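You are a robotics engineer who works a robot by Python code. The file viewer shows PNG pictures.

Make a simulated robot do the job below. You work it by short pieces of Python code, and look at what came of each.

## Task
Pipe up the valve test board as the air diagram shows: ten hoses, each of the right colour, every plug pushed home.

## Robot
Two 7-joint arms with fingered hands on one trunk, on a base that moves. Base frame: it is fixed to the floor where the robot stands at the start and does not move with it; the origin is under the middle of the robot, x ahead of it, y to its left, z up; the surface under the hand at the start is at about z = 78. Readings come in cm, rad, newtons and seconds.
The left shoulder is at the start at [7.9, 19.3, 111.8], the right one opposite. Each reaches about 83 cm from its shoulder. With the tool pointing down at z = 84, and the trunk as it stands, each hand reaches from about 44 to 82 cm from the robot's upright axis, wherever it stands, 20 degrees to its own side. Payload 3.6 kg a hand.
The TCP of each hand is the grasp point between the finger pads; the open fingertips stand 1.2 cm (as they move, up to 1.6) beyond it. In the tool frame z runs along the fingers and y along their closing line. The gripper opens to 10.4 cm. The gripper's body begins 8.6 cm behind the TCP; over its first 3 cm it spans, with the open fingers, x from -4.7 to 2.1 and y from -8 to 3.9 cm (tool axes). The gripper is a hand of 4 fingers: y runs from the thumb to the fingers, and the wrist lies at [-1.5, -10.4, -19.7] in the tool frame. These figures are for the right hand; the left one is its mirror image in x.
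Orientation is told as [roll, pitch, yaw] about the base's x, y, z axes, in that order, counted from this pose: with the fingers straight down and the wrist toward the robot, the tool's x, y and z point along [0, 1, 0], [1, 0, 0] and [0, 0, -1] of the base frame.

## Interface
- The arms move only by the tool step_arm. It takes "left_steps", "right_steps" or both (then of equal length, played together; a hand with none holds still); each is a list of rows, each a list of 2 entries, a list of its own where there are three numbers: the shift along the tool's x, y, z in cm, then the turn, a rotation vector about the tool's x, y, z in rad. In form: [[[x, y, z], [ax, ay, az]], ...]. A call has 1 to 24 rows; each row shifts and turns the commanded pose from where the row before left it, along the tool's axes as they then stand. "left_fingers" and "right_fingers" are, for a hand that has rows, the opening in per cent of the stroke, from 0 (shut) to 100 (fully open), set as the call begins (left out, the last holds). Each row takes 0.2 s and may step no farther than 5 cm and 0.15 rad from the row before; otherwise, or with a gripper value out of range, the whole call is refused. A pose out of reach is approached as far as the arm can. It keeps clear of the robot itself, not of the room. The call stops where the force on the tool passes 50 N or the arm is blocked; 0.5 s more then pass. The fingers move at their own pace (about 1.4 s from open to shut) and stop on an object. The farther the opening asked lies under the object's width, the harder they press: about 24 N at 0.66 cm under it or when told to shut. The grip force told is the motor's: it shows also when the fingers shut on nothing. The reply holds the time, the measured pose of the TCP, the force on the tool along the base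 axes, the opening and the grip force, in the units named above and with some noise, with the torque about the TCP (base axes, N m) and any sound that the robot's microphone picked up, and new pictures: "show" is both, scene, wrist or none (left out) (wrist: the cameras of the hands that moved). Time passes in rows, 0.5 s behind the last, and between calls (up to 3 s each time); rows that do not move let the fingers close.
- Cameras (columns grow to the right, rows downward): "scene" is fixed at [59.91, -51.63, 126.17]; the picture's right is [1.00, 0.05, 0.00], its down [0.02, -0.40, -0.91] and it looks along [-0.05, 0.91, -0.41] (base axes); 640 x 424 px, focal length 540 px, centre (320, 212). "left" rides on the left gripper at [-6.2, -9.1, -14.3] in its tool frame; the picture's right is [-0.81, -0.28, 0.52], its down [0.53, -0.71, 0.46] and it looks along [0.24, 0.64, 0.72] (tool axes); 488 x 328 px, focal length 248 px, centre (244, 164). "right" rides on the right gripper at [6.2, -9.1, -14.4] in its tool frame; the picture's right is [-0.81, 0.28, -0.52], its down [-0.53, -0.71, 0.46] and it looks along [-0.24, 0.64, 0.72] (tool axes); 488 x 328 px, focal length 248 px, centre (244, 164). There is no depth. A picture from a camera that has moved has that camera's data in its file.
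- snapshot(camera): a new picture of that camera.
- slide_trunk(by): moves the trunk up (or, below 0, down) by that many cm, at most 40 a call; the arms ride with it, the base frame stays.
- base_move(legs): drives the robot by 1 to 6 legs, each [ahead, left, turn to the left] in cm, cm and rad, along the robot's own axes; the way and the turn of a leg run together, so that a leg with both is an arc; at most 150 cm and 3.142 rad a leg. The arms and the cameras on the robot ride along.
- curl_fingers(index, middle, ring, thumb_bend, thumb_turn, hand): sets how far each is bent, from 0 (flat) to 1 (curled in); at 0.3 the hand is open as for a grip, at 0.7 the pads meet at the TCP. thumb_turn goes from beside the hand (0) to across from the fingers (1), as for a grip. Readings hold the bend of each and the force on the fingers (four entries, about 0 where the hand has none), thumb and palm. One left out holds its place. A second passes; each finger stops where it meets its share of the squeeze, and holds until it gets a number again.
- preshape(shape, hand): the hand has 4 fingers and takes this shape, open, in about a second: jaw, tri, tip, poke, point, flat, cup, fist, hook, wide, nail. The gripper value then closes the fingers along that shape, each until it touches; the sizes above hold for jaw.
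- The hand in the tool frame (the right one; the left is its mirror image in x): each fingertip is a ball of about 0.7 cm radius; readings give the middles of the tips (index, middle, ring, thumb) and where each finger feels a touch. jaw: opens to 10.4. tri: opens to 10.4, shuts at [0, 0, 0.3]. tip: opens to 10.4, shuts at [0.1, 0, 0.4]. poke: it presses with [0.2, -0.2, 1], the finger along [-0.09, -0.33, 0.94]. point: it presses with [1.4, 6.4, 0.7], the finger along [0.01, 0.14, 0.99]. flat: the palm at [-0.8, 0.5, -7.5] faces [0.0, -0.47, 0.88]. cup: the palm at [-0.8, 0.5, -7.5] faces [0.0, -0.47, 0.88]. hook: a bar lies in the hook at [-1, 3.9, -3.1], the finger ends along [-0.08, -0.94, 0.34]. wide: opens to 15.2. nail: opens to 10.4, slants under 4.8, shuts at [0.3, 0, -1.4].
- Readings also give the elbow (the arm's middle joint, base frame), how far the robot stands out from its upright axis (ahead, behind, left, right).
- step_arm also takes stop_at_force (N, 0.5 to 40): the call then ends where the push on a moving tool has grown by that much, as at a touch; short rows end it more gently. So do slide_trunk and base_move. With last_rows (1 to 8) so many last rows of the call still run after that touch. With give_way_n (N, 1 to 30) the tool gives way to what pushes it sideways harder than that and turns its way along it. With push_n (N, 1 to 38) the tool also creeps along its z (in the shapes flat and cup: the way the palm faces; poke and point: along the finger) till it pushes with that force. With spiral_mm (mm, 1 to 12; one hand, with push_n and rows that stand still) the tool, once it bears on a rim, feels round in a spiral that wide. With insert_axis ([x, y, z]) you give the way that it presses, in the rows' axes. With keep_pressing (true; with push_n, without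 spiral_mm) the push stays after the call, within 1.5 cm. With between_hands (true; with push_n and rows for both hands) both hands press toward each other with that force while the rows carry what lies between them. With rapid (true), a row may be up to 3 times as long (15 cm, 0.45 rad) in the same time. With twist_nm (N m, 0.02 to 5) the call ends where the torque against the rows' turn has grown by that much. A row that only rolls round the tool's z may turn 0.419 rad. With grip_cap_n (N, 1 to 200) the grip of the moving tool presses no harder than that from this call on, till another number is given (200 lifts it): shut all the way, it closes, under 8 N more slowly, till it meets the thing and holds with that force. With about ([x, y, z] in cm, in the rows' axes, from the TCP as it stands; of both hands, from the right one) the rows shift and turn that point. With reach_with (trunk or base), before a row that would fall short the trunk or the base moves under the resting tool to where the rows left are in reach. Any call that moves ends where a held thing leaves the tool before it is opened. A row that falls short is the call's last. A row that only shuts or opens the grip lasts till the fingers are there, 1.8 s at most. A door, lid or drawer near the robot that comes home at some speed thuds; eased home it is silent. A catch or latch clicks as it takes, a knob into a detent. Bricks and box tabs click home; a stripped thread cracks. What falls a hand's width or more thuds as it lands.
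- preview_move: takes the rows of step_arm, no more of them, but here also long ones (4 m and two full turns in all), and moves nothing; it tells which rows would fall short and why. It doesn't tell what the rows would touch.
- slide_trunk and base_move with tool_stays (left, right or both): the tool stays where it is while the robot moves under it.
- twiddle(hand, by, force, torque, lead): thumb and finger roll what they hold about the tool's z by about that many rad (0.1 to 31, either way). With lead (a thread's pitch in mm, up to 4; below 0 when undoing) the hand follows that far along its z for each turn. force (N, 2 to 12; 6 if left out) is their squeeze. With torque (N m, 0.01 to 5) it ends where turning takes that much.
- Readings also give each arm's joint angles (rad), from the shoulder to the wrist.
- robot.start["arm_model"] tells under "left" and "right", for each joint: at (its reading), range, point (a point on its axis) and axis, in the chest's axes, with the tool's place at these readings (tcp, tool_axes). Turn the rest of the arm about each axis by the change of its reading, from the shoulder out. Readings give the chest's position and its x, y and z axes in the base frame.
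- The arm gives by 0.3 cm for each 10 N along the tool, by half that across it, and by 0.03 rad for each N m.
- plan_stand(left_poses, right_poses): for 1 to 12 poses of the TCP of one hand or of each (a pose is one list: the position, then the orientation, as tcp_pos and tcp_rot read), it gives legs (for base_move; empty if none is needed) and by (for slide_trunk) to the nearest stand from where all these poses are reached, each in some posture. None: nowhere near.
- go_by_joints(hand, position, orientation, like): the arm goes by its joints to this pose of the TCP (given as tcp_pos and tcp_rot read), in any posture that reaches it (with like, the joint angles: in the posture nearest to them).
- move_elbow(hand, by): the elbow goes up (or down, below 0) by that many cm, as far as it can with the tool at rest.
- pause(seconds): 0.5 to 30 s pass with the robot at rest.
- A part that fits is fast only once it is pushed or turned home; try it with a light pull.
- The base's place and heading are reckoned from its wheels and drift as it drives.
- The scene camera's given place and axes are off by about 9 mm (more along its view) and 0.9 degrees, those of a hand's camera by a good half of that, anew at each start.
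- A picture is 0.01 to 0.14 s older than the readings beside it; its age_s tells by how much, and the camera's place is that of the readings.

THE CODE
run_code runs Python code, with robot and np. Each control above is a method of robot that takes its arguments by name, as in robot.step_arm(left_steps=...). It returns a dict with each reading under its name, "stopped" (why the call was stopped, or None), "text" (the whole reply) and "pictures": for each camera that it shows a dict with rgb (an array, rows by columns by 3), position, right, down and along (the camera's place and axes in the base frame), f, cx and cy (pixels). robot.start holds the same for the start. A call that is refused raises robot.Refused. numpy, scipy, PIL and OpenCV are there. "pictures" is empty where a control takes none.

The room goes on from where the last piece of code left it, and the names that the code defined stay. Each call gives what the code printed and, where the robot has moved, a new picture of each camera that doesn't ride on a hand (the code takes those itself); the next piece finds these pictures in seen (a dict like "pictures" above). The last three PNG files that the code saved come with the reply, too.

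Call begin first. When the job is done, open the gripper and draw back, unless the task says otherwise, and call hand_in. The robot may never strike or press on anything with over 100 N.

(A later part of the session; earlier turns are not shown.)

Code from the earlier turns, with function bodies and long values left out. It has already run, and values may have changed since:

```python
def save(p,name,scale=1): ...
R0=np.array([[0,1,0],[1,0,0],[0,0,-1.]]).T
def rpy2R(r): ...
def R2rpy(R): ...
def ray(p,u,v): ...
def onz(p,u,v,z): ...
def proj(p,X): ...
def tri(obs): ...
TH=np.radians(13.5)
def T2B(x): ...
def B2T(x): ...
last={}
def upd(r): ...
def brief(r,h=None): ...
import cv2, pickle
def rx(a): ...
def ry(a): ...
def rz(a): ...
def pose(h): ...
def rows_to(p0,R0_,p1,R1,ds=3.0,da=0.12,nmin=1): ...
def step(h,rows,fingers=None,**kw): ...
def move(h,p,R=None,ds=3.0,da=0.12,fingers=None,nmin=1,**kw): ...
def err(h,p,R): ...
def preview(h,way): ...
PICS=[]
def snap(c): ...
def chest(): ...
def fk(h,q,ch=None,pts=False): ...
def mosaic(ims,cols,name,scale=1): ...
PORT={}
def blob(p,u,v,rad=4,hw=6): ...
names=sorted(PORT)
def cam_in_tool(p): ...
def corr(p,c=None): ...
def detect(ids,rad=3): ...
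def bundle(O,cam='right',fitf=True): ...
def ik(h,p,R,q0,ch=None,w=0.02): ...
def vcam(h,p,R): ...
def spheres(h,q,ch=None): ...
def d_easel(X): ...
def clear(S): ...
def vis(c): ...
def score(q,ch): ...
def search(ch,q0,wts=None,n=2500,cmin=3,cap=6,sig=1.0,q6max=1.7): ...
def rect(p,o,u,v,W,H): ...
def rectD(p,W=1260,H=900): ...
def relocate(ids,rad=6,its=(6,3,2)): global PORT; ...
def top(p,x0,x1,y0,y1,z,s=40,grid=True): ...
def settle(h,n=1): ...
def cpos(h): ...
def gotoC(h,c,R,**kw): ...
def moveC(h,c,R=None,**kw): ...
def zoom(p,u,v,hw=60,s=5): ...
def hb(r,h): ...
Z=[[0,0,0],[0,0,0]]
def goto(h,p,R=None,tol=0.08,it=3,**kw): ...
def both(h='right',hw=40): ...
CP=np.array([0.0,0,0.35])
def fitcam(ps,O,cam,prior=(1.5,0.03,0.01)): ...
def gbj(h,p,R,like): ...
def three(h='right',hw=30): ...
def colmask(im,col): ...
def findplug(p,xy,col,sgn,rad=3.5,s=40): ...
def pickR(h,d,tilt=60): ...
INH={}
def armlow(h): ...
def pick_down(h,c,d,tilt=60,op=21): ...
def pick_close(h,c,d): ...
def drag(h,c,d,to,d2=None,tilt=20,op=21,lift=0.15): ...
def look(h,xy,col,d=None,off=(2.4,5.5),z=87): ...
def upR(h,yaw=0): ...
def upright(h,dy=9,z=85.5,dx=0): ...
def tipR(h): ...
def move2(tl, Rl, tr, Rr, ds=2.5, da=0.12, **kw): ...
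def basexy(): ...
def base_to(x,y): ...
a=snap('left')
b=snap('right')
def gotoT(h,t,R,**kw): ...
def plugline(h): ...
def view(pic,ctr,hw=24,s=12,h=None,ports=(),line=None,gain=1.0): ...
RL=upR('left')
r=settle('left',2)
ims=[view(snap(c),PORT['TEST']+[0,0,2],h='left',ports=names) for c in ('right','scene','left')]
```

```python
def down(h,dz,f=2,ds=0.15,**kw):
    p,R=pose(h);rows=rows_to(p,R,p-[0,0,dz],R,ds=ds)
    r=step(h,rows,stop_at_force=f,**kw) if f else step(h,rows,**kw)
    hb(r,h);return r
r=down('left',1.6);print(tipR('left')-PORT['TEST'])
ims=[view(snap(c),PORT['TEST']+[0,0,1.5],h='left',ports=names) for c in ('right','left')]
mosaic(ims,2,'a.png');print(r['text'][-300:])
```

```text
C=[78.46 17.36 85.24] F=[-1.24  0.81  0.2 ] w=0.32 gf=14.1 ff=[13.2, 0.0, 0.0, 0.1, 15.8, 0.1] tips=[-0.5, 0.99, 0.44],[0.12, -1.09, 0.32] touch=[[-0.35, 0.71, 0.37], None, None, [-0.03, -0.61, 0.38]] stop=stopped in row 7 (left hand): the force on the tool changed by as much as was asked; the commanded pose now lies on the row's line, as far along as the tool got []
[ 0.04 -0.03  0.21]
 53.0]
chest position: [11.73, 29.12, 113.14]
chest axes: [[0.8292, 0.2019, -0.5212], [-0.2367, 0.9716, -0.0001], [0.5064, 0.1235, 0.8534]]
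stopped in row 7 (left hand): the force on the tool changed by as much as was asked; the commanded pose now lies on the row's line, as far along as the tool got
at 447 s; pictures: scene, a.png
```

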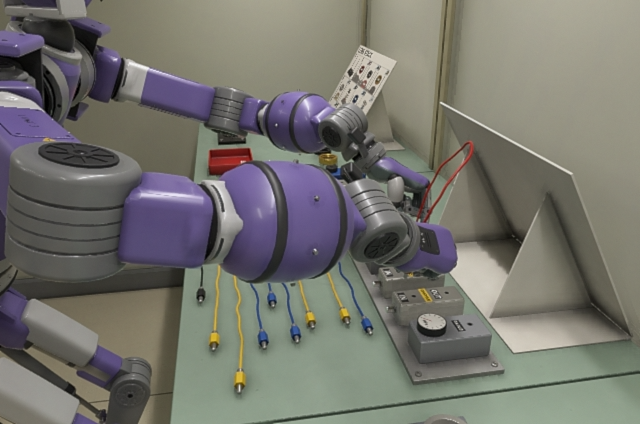

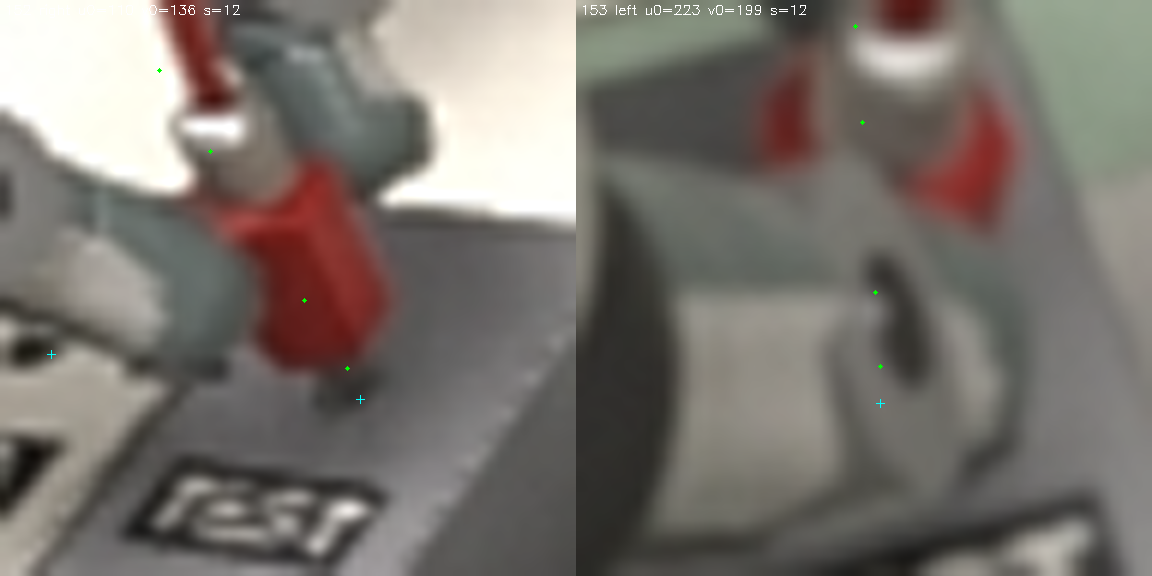

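```python
def extra(r):
    keys=('t:','left_','right_','trunk','robot x','stands','chest','left joints','right joints')
    return [l for l in r['text'].split('\n') if not l.startswith(keys)]
def push(h,n=10,dz=0.15,fmax=20):
    for k in range(n):
        p,R=pose(h);r=step(h,rows_to(p,R,p-[0,0,dz],R)+[Z]*2)
        F=B2T(r[h+'_force']);print(k,'C',cpos(h),'F',F,'gf',r[h+'_grasp_force'],'ff',r[h+'_finger forces'][:5],r[h+'_fingertips'][0],extra(r))
        if F[2]>fmax or np.hypot(*F[:2])>10 or r['stopped'] or any('click' in e for e in extra(r)): break
    return r
r=push('left',10,fmax=12)
ims=[view(snap(c),PORT['TEST']+[0,0,1.5],h='left',ports=names) for c in ('right','left')]
mosaic(ims,2,'a.png')
```

```text
0 C [78.51 17.21 85.2 ] F [0.46 0.2  2.5 ] gf 20.0 ff [20.2, 0.0, 0.1, 0.1, 19.2] [-0.03, 1.12, 0.47] []
1 C [78.51 17.3  85.12] F [-0.4   1.33  4.  ] gf 24.5 ff [24.0, 0.1, 0.0, 0.0, 24.1] [-0.03, 1.12, 0.47] []
2 C [78.52 17.28 85.11] F [0.12 0.07 5.4 ] gf 24.3 ff [24.9, 0.0, 0.0, 0.0, 24.7] [-0.03, 1.12, 0.47] []
3 C [78.6  17.23 85.08] F [-0.07 -0.29  7.4 ] gf 23.9 ff [25.2, 0.0, 0.1, 0.1, 25.5] [-0.03, 1.12, 0.47] []
4 C [78.6  17.27 85.05] F [0.87 0.2  8.3 ] gf 23.7 ff [25.1, 0.0, 0.0, 0.0, 25.7] [-0.03, 1.12, 0.47] []
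5 C [78.41 17.4  84.85] F [0.35 1.46 8.4 ] gf 24.2 ff [25.3, 0.1, 0.0, 0.1, 26.0] [-0.03, 1.12, 0.47] []
6 C [78.42 17.4  84.84] F [0.35 1.87 9.8 ] gf 24.0 ff [25.1, 0.0, 0.0, 0.1, 26.0] [-0.03, 1.12, 0.47] []
7 C [78.42 17.41 84.8 ] F [ 0.25  1.48 13.1 ] gf 24.0 ff [25.5, 0.1, 0.1, 0.1, 26.8] [-0.03, 1.12, 0.47] []
at 455 s; pictures: scene, a.png
```

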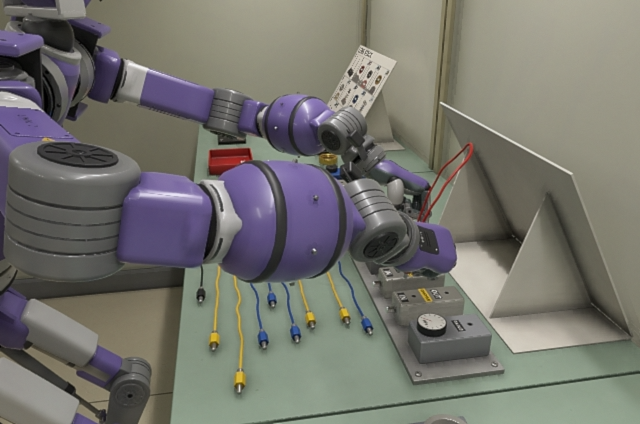

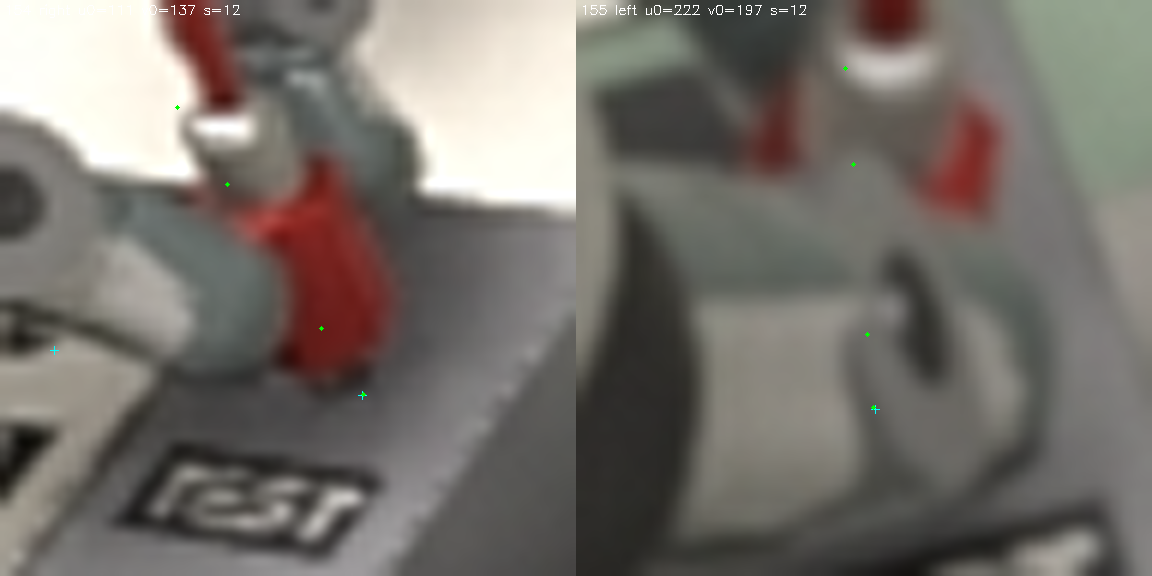

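```python
def px(pid,x,y):
    u0,v0,s=PICS[pid]['crop'];return corr(PICS[pid]),u0+x/s,v0+y/s
hp=onz(*px(149,367,427),PORT['TEST'][2]);tp=onz(*px(149,358,395),PORT['TEST'][2]+0.99);print(hp,PORT['TEST'],tp,tp-hp)
p,R=pose('left');r=step('left',rows_to(p,R,p+[0,0,2.4],R,ds=0.6));hb(r,'left')
r=gotoT('left',PORT['TEST']+[0,0,1.5],RL);r=settle('left',2)
ims=[view(snap('right'),PORT['TEST']+[0,0,2.4],h='left',ports=names)]
r=gotoC('right',[64,4,87],rz(-25)@rx(25)@upR('right'),tol=.3);r=settle('right',2)
ims+=[view(snap('right'),PORT['TEST']+[0,0,2.4],h='left',ports=names),view(snap('scene'),PORT['TEST']+[0,0,2.4],h='left',ports=names)]
mosaic(ims,3,'a.png');print(PICS[-3]['position'],PICS[-2]['position'])
```

```text
[78.49 17.54 82.48] [78.41 17.3  82.48] [78.11 16.89 83.47] [-0.38 -0.65  0.99]
C=[78.45 17.41 86.3 ] F=[-0.47  1.04 -0.3 ] w=0.22 gf=10.3 ff=[11.4, 0.1, 0.0, 0.0, 11.6, 0.0] tips=[-0.05, 0.99, 0.51],[0.13, -1.24, 0.4] touch=[[-0.08, 0.54, 0.42], None, None, [0.04, -0.68, 0.42]] stop=None []
[ 62.79  -2.81 103.25] [ 52.2    0.37 100.29]
at 461 s; pictures: scene, a.png
```

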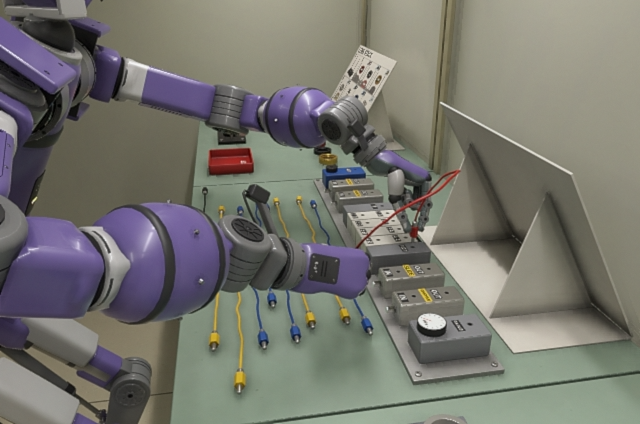

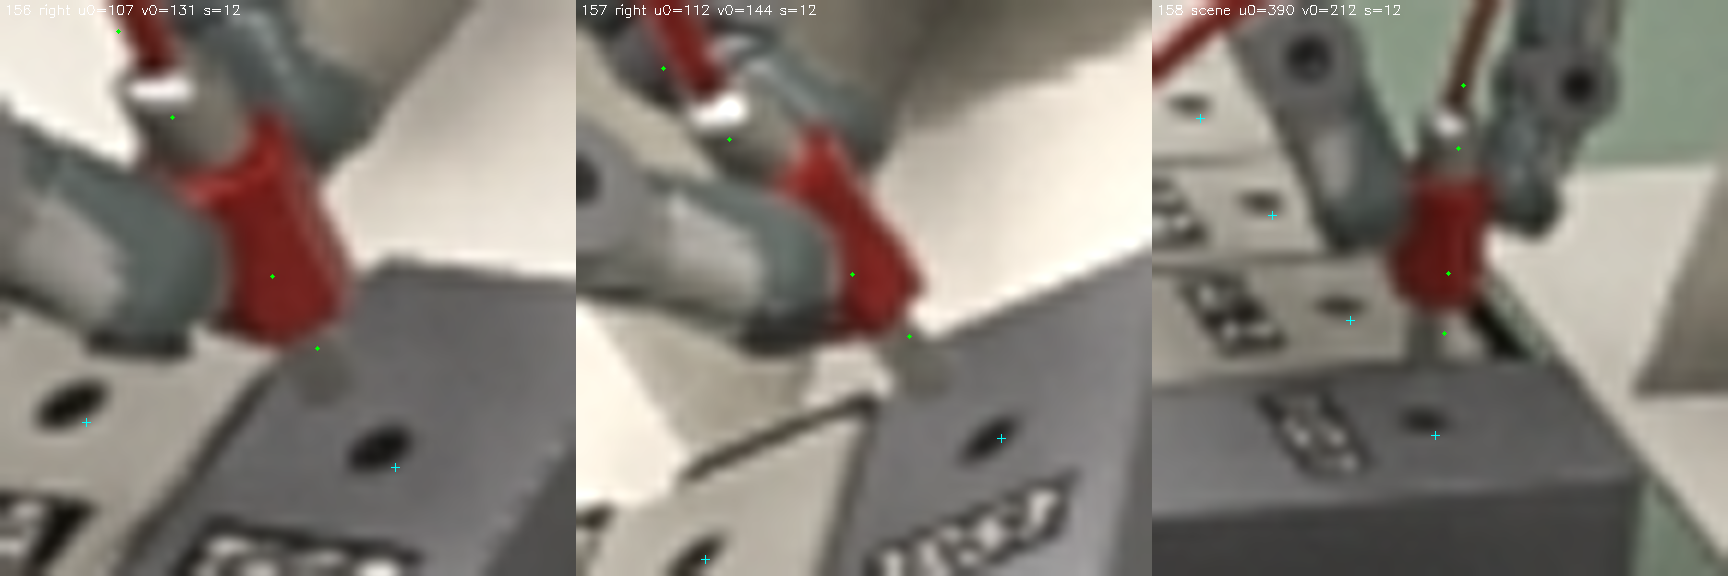

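```python
def rel(obs,port):
    # obs: {pid:(hole,tip,top)} in crop pixels; each view is registered on the hole
    out=[]
    for k in (1,2):
        o=[]
        for pid,v in obs.items():
            if v[k] is None: continue
            q,uh,vh=px(pid,*v[0]);sh=proj(q,PORT[port])-[uh,vh];_,u,w=px(pid,*v[k]);o.append((q,u+sh[0],w+sh[1]))
        X,res=tri(o);print(X-PORT[port],res);out.append(X)
    d=out[0]-out[1];print('len',np.linalg.norm(d));return out[0],d/np.linalg.norm(d)
t,d=rel({156:((380,449),(320,378),(155,75)),157:((413,441),(349,375),(136,97)),158:((271,421),(273,348),(301,112))},'TEST');print(d, 'pred',plugline('left')[0]-PORT['TEST'])
```

```text
[-0.09 -0.01  1.2 ] [array([ 0.4, -0.3]), array([-0.2,  0. ]), array([-0.2,  0.1])]
[-0.09 -0.38  5.18] [array([ 0.6, -0.4]), array([-0.2,  0.2]), array([-0.3,  0. ])]
len 4.005120835788398
[-0.    0.09 -1.  ] pred [-0.   -0.03  1.48]
at 461 s; pictures: none, as the robot has not moved
```

```python
def setINH(h,t,d):
    p,R=pose(h);INH[h]=(R.T@(t+0.22*d-p),R.T@d);print('INH',h,INH[h])
setINH('left',t,d)
RL=upR('left')
r=gotoT('left',PORT['TEST']+[0,0,0.5],RL,tol=0.06);r=settle('left',2);print(tipR('left')-PORT['TEST'])
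ims=[view(snap(c),PORT['TEST']+[0,0,1.8],h='left',ports=names) for c in ('right','scene')]
r=down('left',1.2);print(tipR('left')-PORT['TEST'])
r=push('left',14,fmax=20);print(tipR('left')-PORT['TEST'])
ims+=[view(snap(c),PORT['TEST']+[0,0,1.8],h='left',ports=names) for c in ('right','scene')]
mosaic(ims,2,'a.png',0.9)
```

```text
INH left (array([ 1.48, -0.1 ,  3.02]), array([ 0.57, -0.  ,  0.82]))
[ 0.1  -0.    0.43]
C=[78.29 17.72 85.14] F=[-2.41  1.09  0.  ] w=0.34 gf=13.5 ff=[12.3, 0.1, 0.0, 0.0, 14.2, 0.0] tips=[-0.44, 1.09, 0.49],[0.13, -1.1, 0.27] touch=[[-0.23, 0.69, 0.37], None, None, [0.02, -0.63, 0.46]] stop=stopped in row 8 (left hand): the force on the tool changed by as much as was asked; the commanded pose now lies on the row's line, as far along as the tool got []
[-0.23  0.1  -0.37]
0 C [78.63 17.64 85.28] F [ 0.83 -0.82  2.1 ] gf 10.5 ff [12.9, 0.0, 0.0, 0.1, 12.3] [-0.08, 0.96, 0.47] []
1 C [78.62 17.63 84.98] F [-0.12 -0.07  2.7 ] gf 23.9 ff [23.6, 0.1, 0.0, 0.0, 23.4] [-0.08, 0.96, 0.47] []
2 C [78.54 17.63 85.  ] F [ 0.39 -0.09  4.5 ] gf 23.9 ff [24.5, 0.0, 0.0, 0.1, 24.5] [-0.26, 1.03, 0.55] []
3 C [78.49 17.63 84.8 ] F [0.55 0.59 3.2 ] gf 24.1 ff [24.3, 0.1, 0.0, 0.0, 24.5] [-0.12, 0.9, 0.45] []
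4 C [78.49 17.63 84.76] F [-0.05 -0.19  4.8 ] gf 23.9 ff [24.4, 0.0, 0.1, 0.1, 24.8] [-0.12, 0.9, 0.45] []
5 C [78.47 17.59 84.7 ] F [0.16 0.68 5.3 ] gf 24.1 ff [24.6, 0.0, 0.1, 0.0, 25.2] [-0.18, 0.93, 0.5] []
6 C [78.43 17.6  84.65] F [-0.19  0.05  7.3 ] gf 23.5 ff [25.5, 0.0, 0.1, 0.0, 25.0] [-0.18, 0.93, 0.5] []
7 C [78.56 17.62 84.6 ] F [-0.37  0.6   8.4 ] gf 24.3 ff [25.2, 0.1, 0.1, 0.1, 25.7] [-0.18, 0.93, 0.5] []
8 C [78.61 17.66 84.54] F [-0.78  0.6  10.5 ] gf 23.7 ff [25.4, 0.0, 0.0, 0.0, 26.6] [-0.18, 0.93, 0.5] []
9 C [78.59 17.68 84.51] F [ 0.04  1.02 10.9 ] gf 23.6 ff [26.0, 0.1, 0.0, 0.0, 26.1] [-0.18, 0.93, 0.5] []
10 C [78.48 17.63 84.32] F [-1.02  2.2  13.3 ] gf 24.0 ff [25.7, 0.1, 0.0, 0.0, 27.3] [-0.18, 0.93, 0.5] []
11 C [78.54 17.75 84.01] F [-0.96  1.16  9.2 ] gf 23.9 ff [25.4, 0.0, 0.0, 0.1, 27.0] [-0.17, 1.04, 0.36] ['heard: snap']
12 C [78.54 17.75 83.96] F [-1.38  1.98 12.5 ] gf 24.3 ff [25.5, 0.0, 0.0, 0.0, 27.7] [-0.17, 1.04, 0.36] []
13 C [78.54 17.6  83.93] F [-0.16  1.48 13.1 ] gf 24.3 ff [26.2, 0.0, 0.1, 0.0, 27.2] [-0.17, 1.04, 0.36] []
[ 0.05 -0.05 -1.58]
at 477 s; pictures: scene, a.png
```

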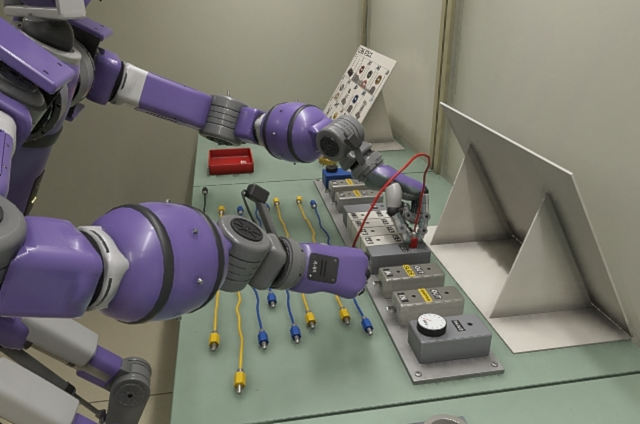

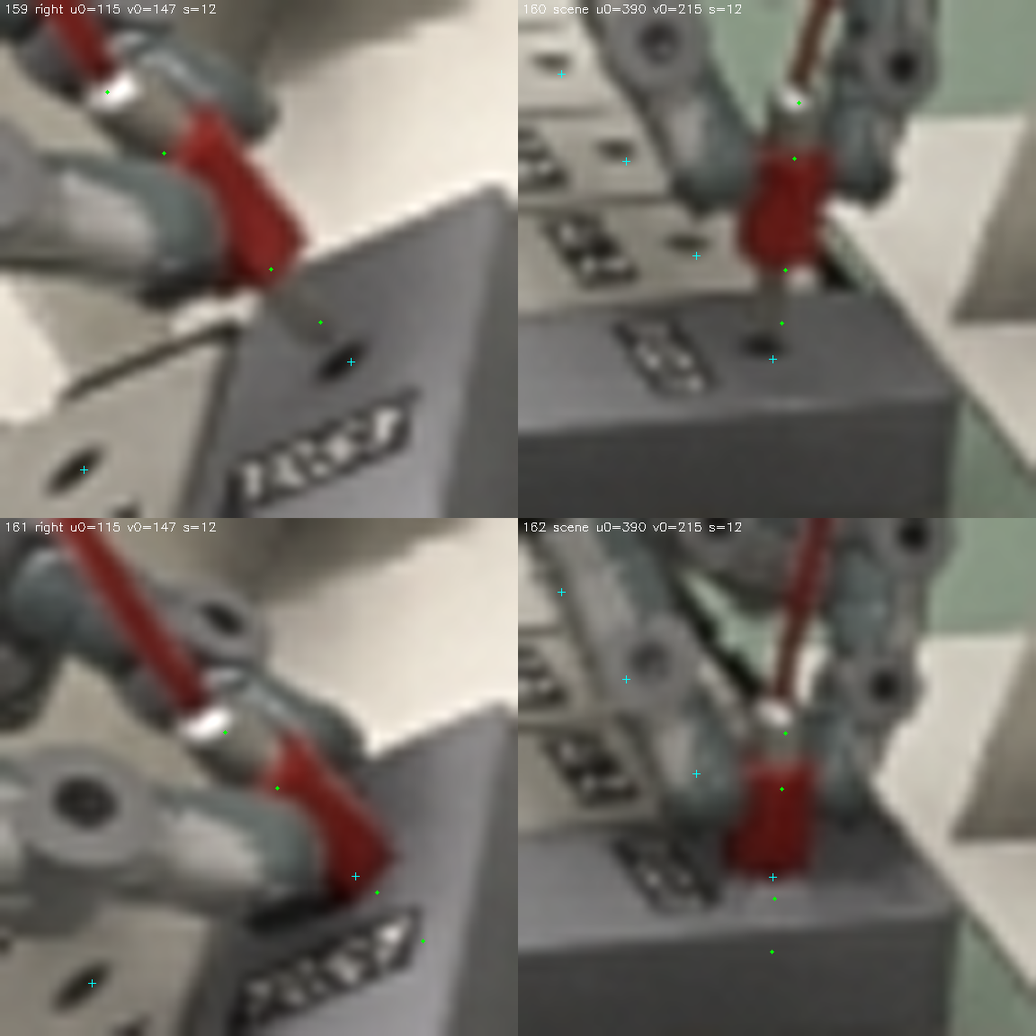

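```python
r=push('left',4,fmax=17)
def unload(h,target=0.0,n=14,dz=0.15):
    for k in range(n):
        F=B2T(last[h+'_force'])
        if F[2]<target+0.8: break
        d=float(np.clip((F[2]-target)/25,0.1,0.4))
        p,R=pose(h);r=step(h,rows_to(p,R,p+[0,0,d],R)+[Z]*2)
    print('unloaded',cpos(h),B2T(last[h+'_force']),last[h+'_grasp_force'],extra(last))
unload('left',0);unload('left',-3.5)
ims=[view(snap(c),PORT['TEST']+[0,0,1.8],h='left',ports=names) for c in ('right','scene')]
mosaic(ims,2,'a.png',0.9)
```

```text
0 C [78.52 17.61 83.91] F [-0.72  1.72 16.  ] gf 23.6 ff [26.7, 0.0, 0.0, 0.1, 27.3] [-0.25, 0.99, 0.56] []
1 C [78.54 17.6  83.89] F [-2.78  3.85 17.  ] gf 24.0 ff [26.7, 0.0, 0.0, 0.0, 29.1] [-0.26, 0.93, 0.42] []
2 C [78.71 17.62 84.05] F [-3.15  1.89 18.5 ] gf 24.0 ff [26.6, 0.0, 0.1, 0.0, 29.9] [-0.21, 0.92, 0.43] []
unloaded [78.53 17.69 84.1 ] [-0.19 -0.78 -2.6 ] 11.2 []
unloaded [78.53 17.67 84.12] [-1.65  0.4  -3.1 ] 24.3 []
at 486 s; pictures: scene, a.png
```

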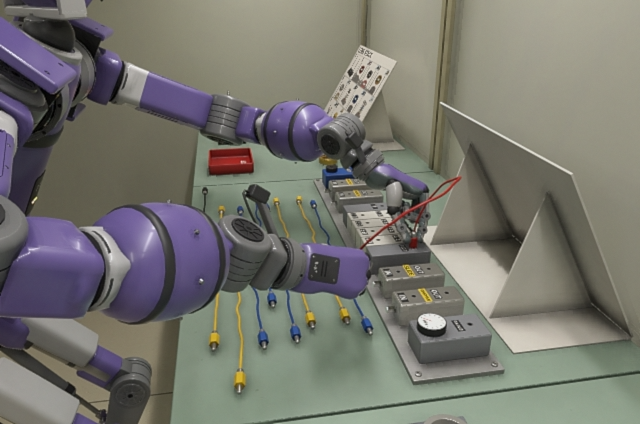

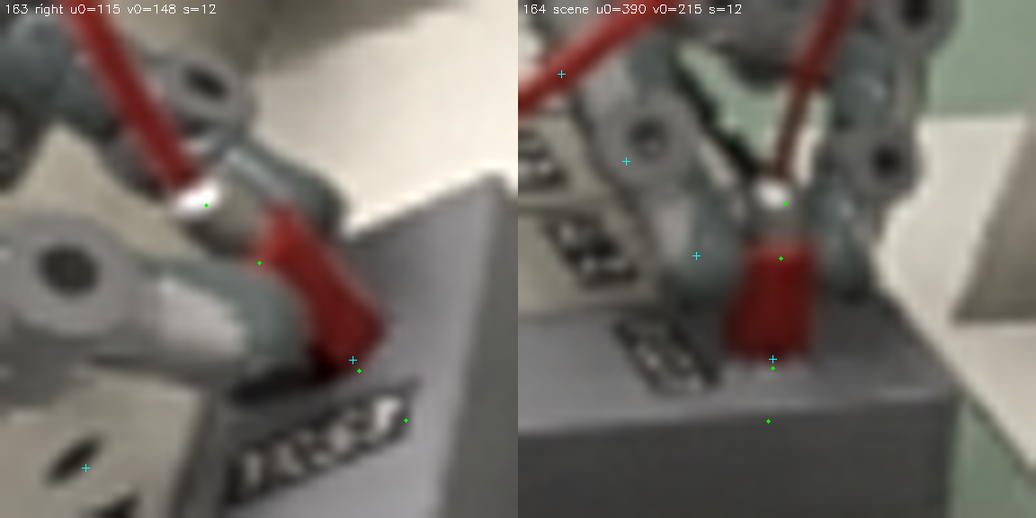

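```python
def release(h,op=21,out=4.5,up=4):
    p,R=pose(h);F=B2T(last[h+'_force'])
    r=step(h,rows_to(p,R,p+[0,0,F[2]/25],R)+[Z])
    r=step(h,[Z]*3,op)
    p,R=pose(h);pk=-R[:,2].copy();pk[2]=0;pk/=np.linalg.norm(pk)
    r=move(h,p+pk*1.5+[0,0,1.2],R,ds=0.5,stop_at_force=4)
    r=move(h,p+pk*out+[0,0,up],R,ds=1,stop_at_force=4);hb(r,h)
    INH.pop(h,None);return r
release('left')
RR=upR('right')
r=gotoC('right',[70,-2,90],RR,tol=.5)
r=gotoT('right',PORT['GAU']+[0,0,1.5],RR);hb(r,'right')
r=gotoC('left',[70,20,92],rx(-25)@R0,tol=.5)
r=gotoC('left',[68,8,88],rx(-25)@R0,tol=.5);r=settle('left',2)
ims=[view(snap(c),PORT['GAU']+[0,0,2.4],h='right',ports=names) for c in ('left','scene','right')]
mosaic(ims,3,'a.png');save(PICS[-3],'b.png',2)
```

```text
C=[78.57 21.96 88.08] F=[-0.56 -0.17  0.2 ] w=2.2 gf=0.0 ff=[0.0, 0.0, 0.0, 0.0, 0.1, 0.1] tips=[-0.09, 1.78, 0.5],[-0.05, -1.9, 0.31] touch=None stop=None []
C=[78.51 -6.35 86.21] F=[-0.37  0.19 -0.8 ] w=0.79 gf=10.4 ff=[10.4, 0.1, 0.0, 0.0, 10.2, 0.1] tips=[0.13, 1.14, 0.35],[0.06, -1.09, 0.19] touch=[[0.12, 0.66, 0.39], None, None, [0.08, -0.59, 0.28]] stop=None []
at 501 s; pictures: scene, a.png, b.png
```

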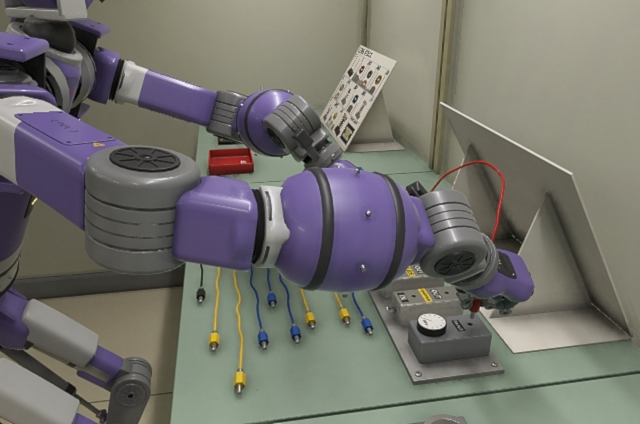

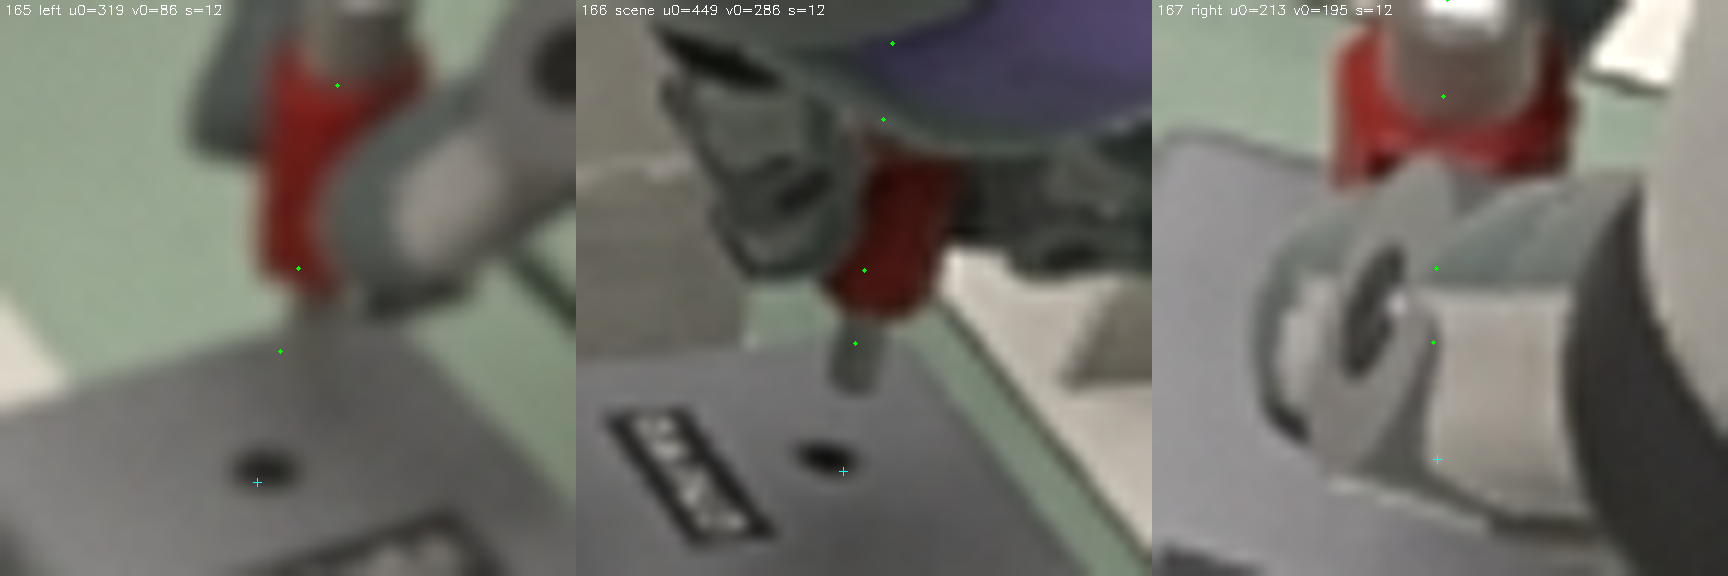

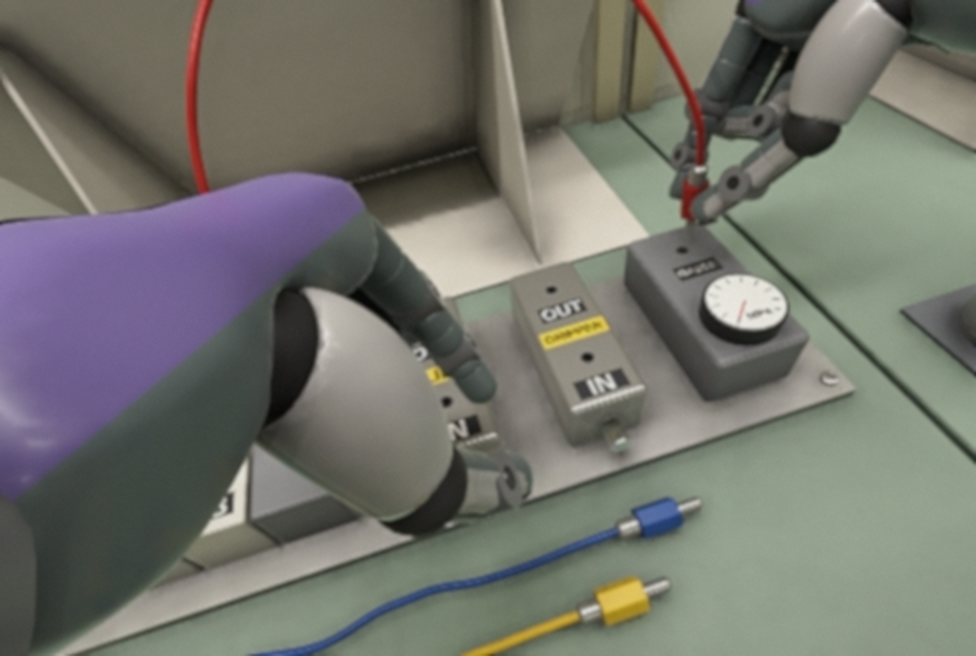

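```python
def rel(obs,port):
    o=[];N=[]
    for pid,v in obs.items():
        q,uh,vh=px(pid,*v[0]);sh=proj(q,PORT[port])-[uh,vh];_,u,w=px(pid,*v[1]);o.append((q,u+sh[0],w+sh[1]))
        if len(v)>2 and v[2] is not None:
            _,u2,w2=px(pid,*v[2]);n=np.cross(ray(q,u+sh[0],w+sh[1])[1],ray(q,u2+sh[0],w2+sh[1])[1]);N.append(n/np.linalg.norm(n))
    X,res=tri(o);N=np.array(N)
    # direction: lies in every view's plane, weak pull to the vertical
    A=np.vstack([N[:,:2],0.15*np.eye(2)]);b=np.r_[N[:,2],0,0];s=np.linalg.lstsq(A,b,rcond=None)[0];d=np.r_[s,-1];d/=np.linalg.norm(d)
    print('tip-port',X-PORT[port],res,'dir',d);return X,d
t,d=rel({165:((264,470),(308,355),(348,40)),166:((251,459),(276,373),(336,165))},'GAU');print(plugline('right')[0]-PORT['GAU'])
setINH('right',t,d);RR=upR('right')
r=gotoT('right',PORT['GAU']+[0,0,0.7],RR,tol=0.06);r=settle('right',2);print(tipR('right')-PORT['GAU'])
ims=[view(snap(c),PORT['GAU']+[0,0,2.2],hw=28,s=10,h='right',ports=names) for c in ('left','scene','right')]
mosaic(ims,3,'a.png')
```

```text
tip-port [ 0.04 -0.25  1.34] [array([0., 0.]), array([ 0., -0.])] dir [-0.13  0.01 -0.99]
[-0.02  0.06  1.49]
INH right (array([-1.54,  0.02,  2.55]), array([-0.48, -0.14,  0.86]))
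[-0.12 -0.26  0.85]
at 505 s; pictures: scene, a.png
```

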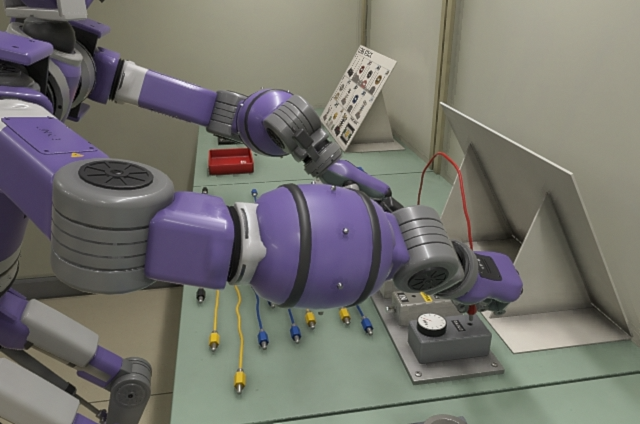

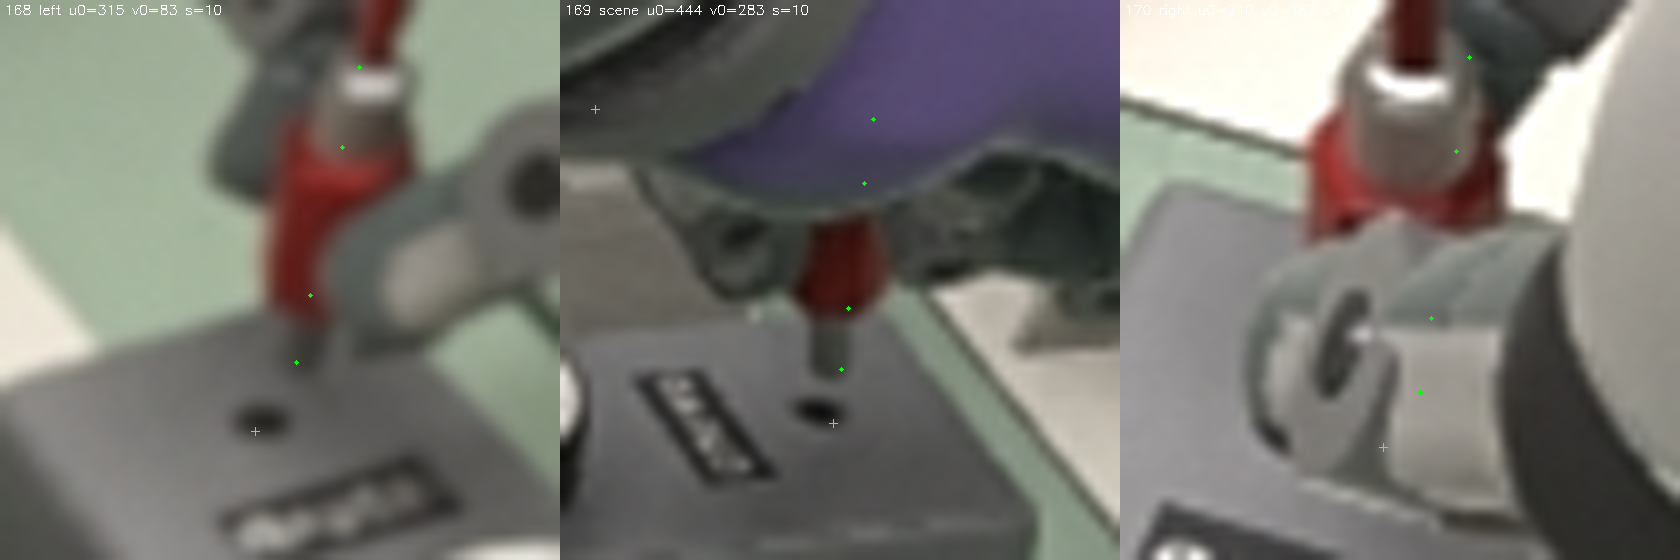

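```python
def fine(h,t,tol=0.08,n=8,g=0.8):
    for k in range(n):
        e=np.asarray(t)-tipR(h)
        if np.linalg.norm(e[:2])<tol and abs(e[2])<0.25: break
        p,R=pose(h);step(h,rows_to(p,R,p+g*e,R)+[Z])
    print('fine',k,tipR(h)-t)
def enter(h,port,off=(0,0)):
    P_=PORT[port]+[off[0],off[1],0]
    fine(h,P_+[0,0,0.6]);fine(h,P_+[0,0,0.3],tol=0.1)
    r=down(h,1.0,f=2);print('tip',tipR(h)-P_);return tipR(h)[2]-P_[2]
def home(h,port,fmax=21,fend=16,n=22):
    snapd=False
    for k in range(n):
        p,R=pose(h);F=B2T(last[h+'_force']);lat=np.clip(F[:2]*0.02,-.06,.06)*(np.abs(F[:2])>1.5)
        r=step(h,rows_to(p,R,p+[lat[0],lat[1],-0.17],R)+[Z]*2)
        F=B2T(r[h+'_force']);ex=extra(r);print(k,'tip',tipR(h)-PORT[port],'F',F,'gf',r[h+'_grasp_force'],r[h+'_finger forces'][:5],ex if ex else '')
        if any('snap' in e or 'click' in e for e in ex): snapd=True
        if F[2]>fmax or (snapd and F[2]>fend) or np.hypot(*F[:2])>10 or r['stopped']: break
        if F[2]>6 and tipR(h)[2]-PORT[port][2]>-0.25 and not snapd: print('ON RIM');break
    return snapd
dep=enter('right','GAU')
ok=home('right','GAU');print(ok)
ims=[view(snap(c),PORT['GAU']+[0,0,1.6],hw=28,s=10,h='right',ports=names) for c in ('left','scene')]
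mosaic(ims,2,'a.png')
```

```text
fine 6 [-0.07  0.01 -0.  ]
fine 2 [-0.02 -0.05 -0.02]
C=[78.19 -6.1  84.64] F=[-0.91 -1.63 -0.5 ] w=0.79 gf=14.0 ff=[11.3, 0.0, 0.0, 0.0, 13.3, 0.0] tips=[0.71, 0.96, 0.36],[-0.03, -1.06, 0.27] touch=[[0.63, 0.64, 0.32], None, None, [0.16, -0.66, 0.32]] stop=stopped in row 7 (right hand): the force on the tool changed by as much as was asked; the commanded pose now lies on the row's line, as far along as the tool got []
tip [ 0.04 -0.08 -0.4 ]
0 tip [ 0.12  0.01 -0.43] F [ 1.68 -0.3   1.6 ] gf 21.8 [17.2, 0.0, 0.0, 0.0, 15.3] 
1 tip [ 0.14  0.01 -0.48] F [ 1.75 -0.42  3.6 ] gf 24.4 [23.7, 0.0, 0.0, 0.0, 21.7] 
2 tip [ 0.01 -0.07 -0.56] F [1.23 1.25 4.5 ] gf 23.8 [23.9, 0.0, 0.0, 0.1, 22.5] 
3 tip [-0.02 -0.07 -0.67] F [1.45 0.47 4.5 ] gf 23.2 [24.3, 0.1, 0.1, 0.0, 22.9] 
4 tip [-0.01 -0.06 -0.7 ] F [1.59 1.06 7.5 ] gf 24.5 [25.5, 0.0, 0.0, 0.0, 23.5] 
5 tip [ 0.17  0.04 -0.8 ] F [-0.    0.41  7.5 ] gf 24.0 [25.0, 0.0, 0.1, 0.1, 24.2] 
6 tip [ 0.16  0.06 -0.83] F [ 0.71  1.68 10.1 ] gf 23.8 [25.4, 0.0, 0.1, 0.0, 23.6] 
7 tip [ 0.07  0.03 -0.91] F [ 1.1  -0.57 12.1 ] gf 24.2 [25.6, 0.1, 0.0, 0.0, 24.0] 
8 tip [ 0.12 -0.03 -1.02] F [-0.02 -0.1  12.9 ] gf 24.3 [25.2, 0.0, 0.0, 0.1, 25.0] 
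9 tip [ 0.12 -0.01 -1.05] F [-0.35 -1.05 14.2 ] gf 24.2 [25.8, 0.1, 0.1, 0.0, 25.3] 
10 tip [ 0.08  0.1  -1.46] F [ 1.3  -1.03 11.5 ] gf 23.8 [26.5, 0.0, 0.0, 0.1, 26.9] ['heard: snap']
11 tip [ 0.08  0.09 -1.48] F [-0.66  0.26 14.4 ] gf 24.1 [26.6, 0.0, 0.0, 0.0, 29.3] 
12 tip [ 0.08  0.08 -1.49] F [-0.71  0.89 17.2 ] gf 24.1 [26.8, 0.0, 0.1, 0.0, 32.1] 
True
at 521 s; pictures: scene, a.png
```

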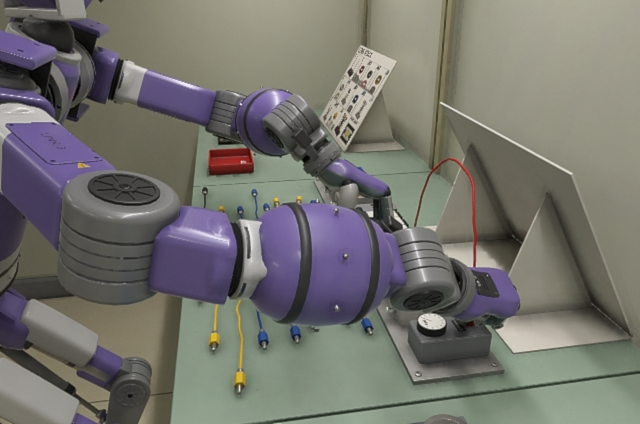

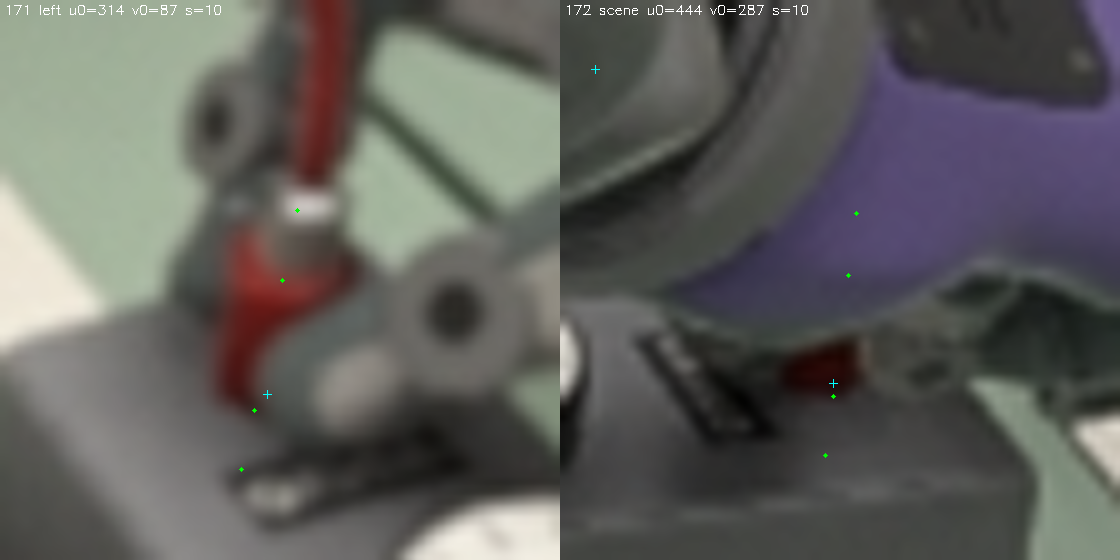

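```python
unload('right',0);unload('right',-3.5)
release('right')
r=move2([62,25,94],R0,[68,-12,90],rx(20)@R0);r=settle('right',2)
ims=[]
a=snap('right');s=snap('scene')
for n in ('TEST','GAU'):
    for pic in (a,s): ims.append(view(pic,PORT[n]+[0,0,1.6],hw=20,s=10,ports=[n],line=(PORT[n]-[0,0,1.2],np.array([0,0,-1.]))))
mosaic(ims,4,'a.png')
DONE={'TEST','GAU'}
```

```text
unloaded [78.26 -6.05 83.73] [ 3.15  0.68 -1.4 ] 23.9 []
unloaded [78.33 -5.97 83.73] [ 1.86  0.48 -3.4 ] 24.2 []
C=[ 77.05 -10.28  87.79] F=[ 1.24  0.01 -0.7 ] w=2.35 gf=0.2 ff=[0.0, 0.1, 0.0, 0.0, 0.1, 0.0] tips=[-0.01, 1.97, 0.37],[-0.03, -1.86, 0.3] touch=None stop=None []
at 535 s; pictures: scene, a.png
```

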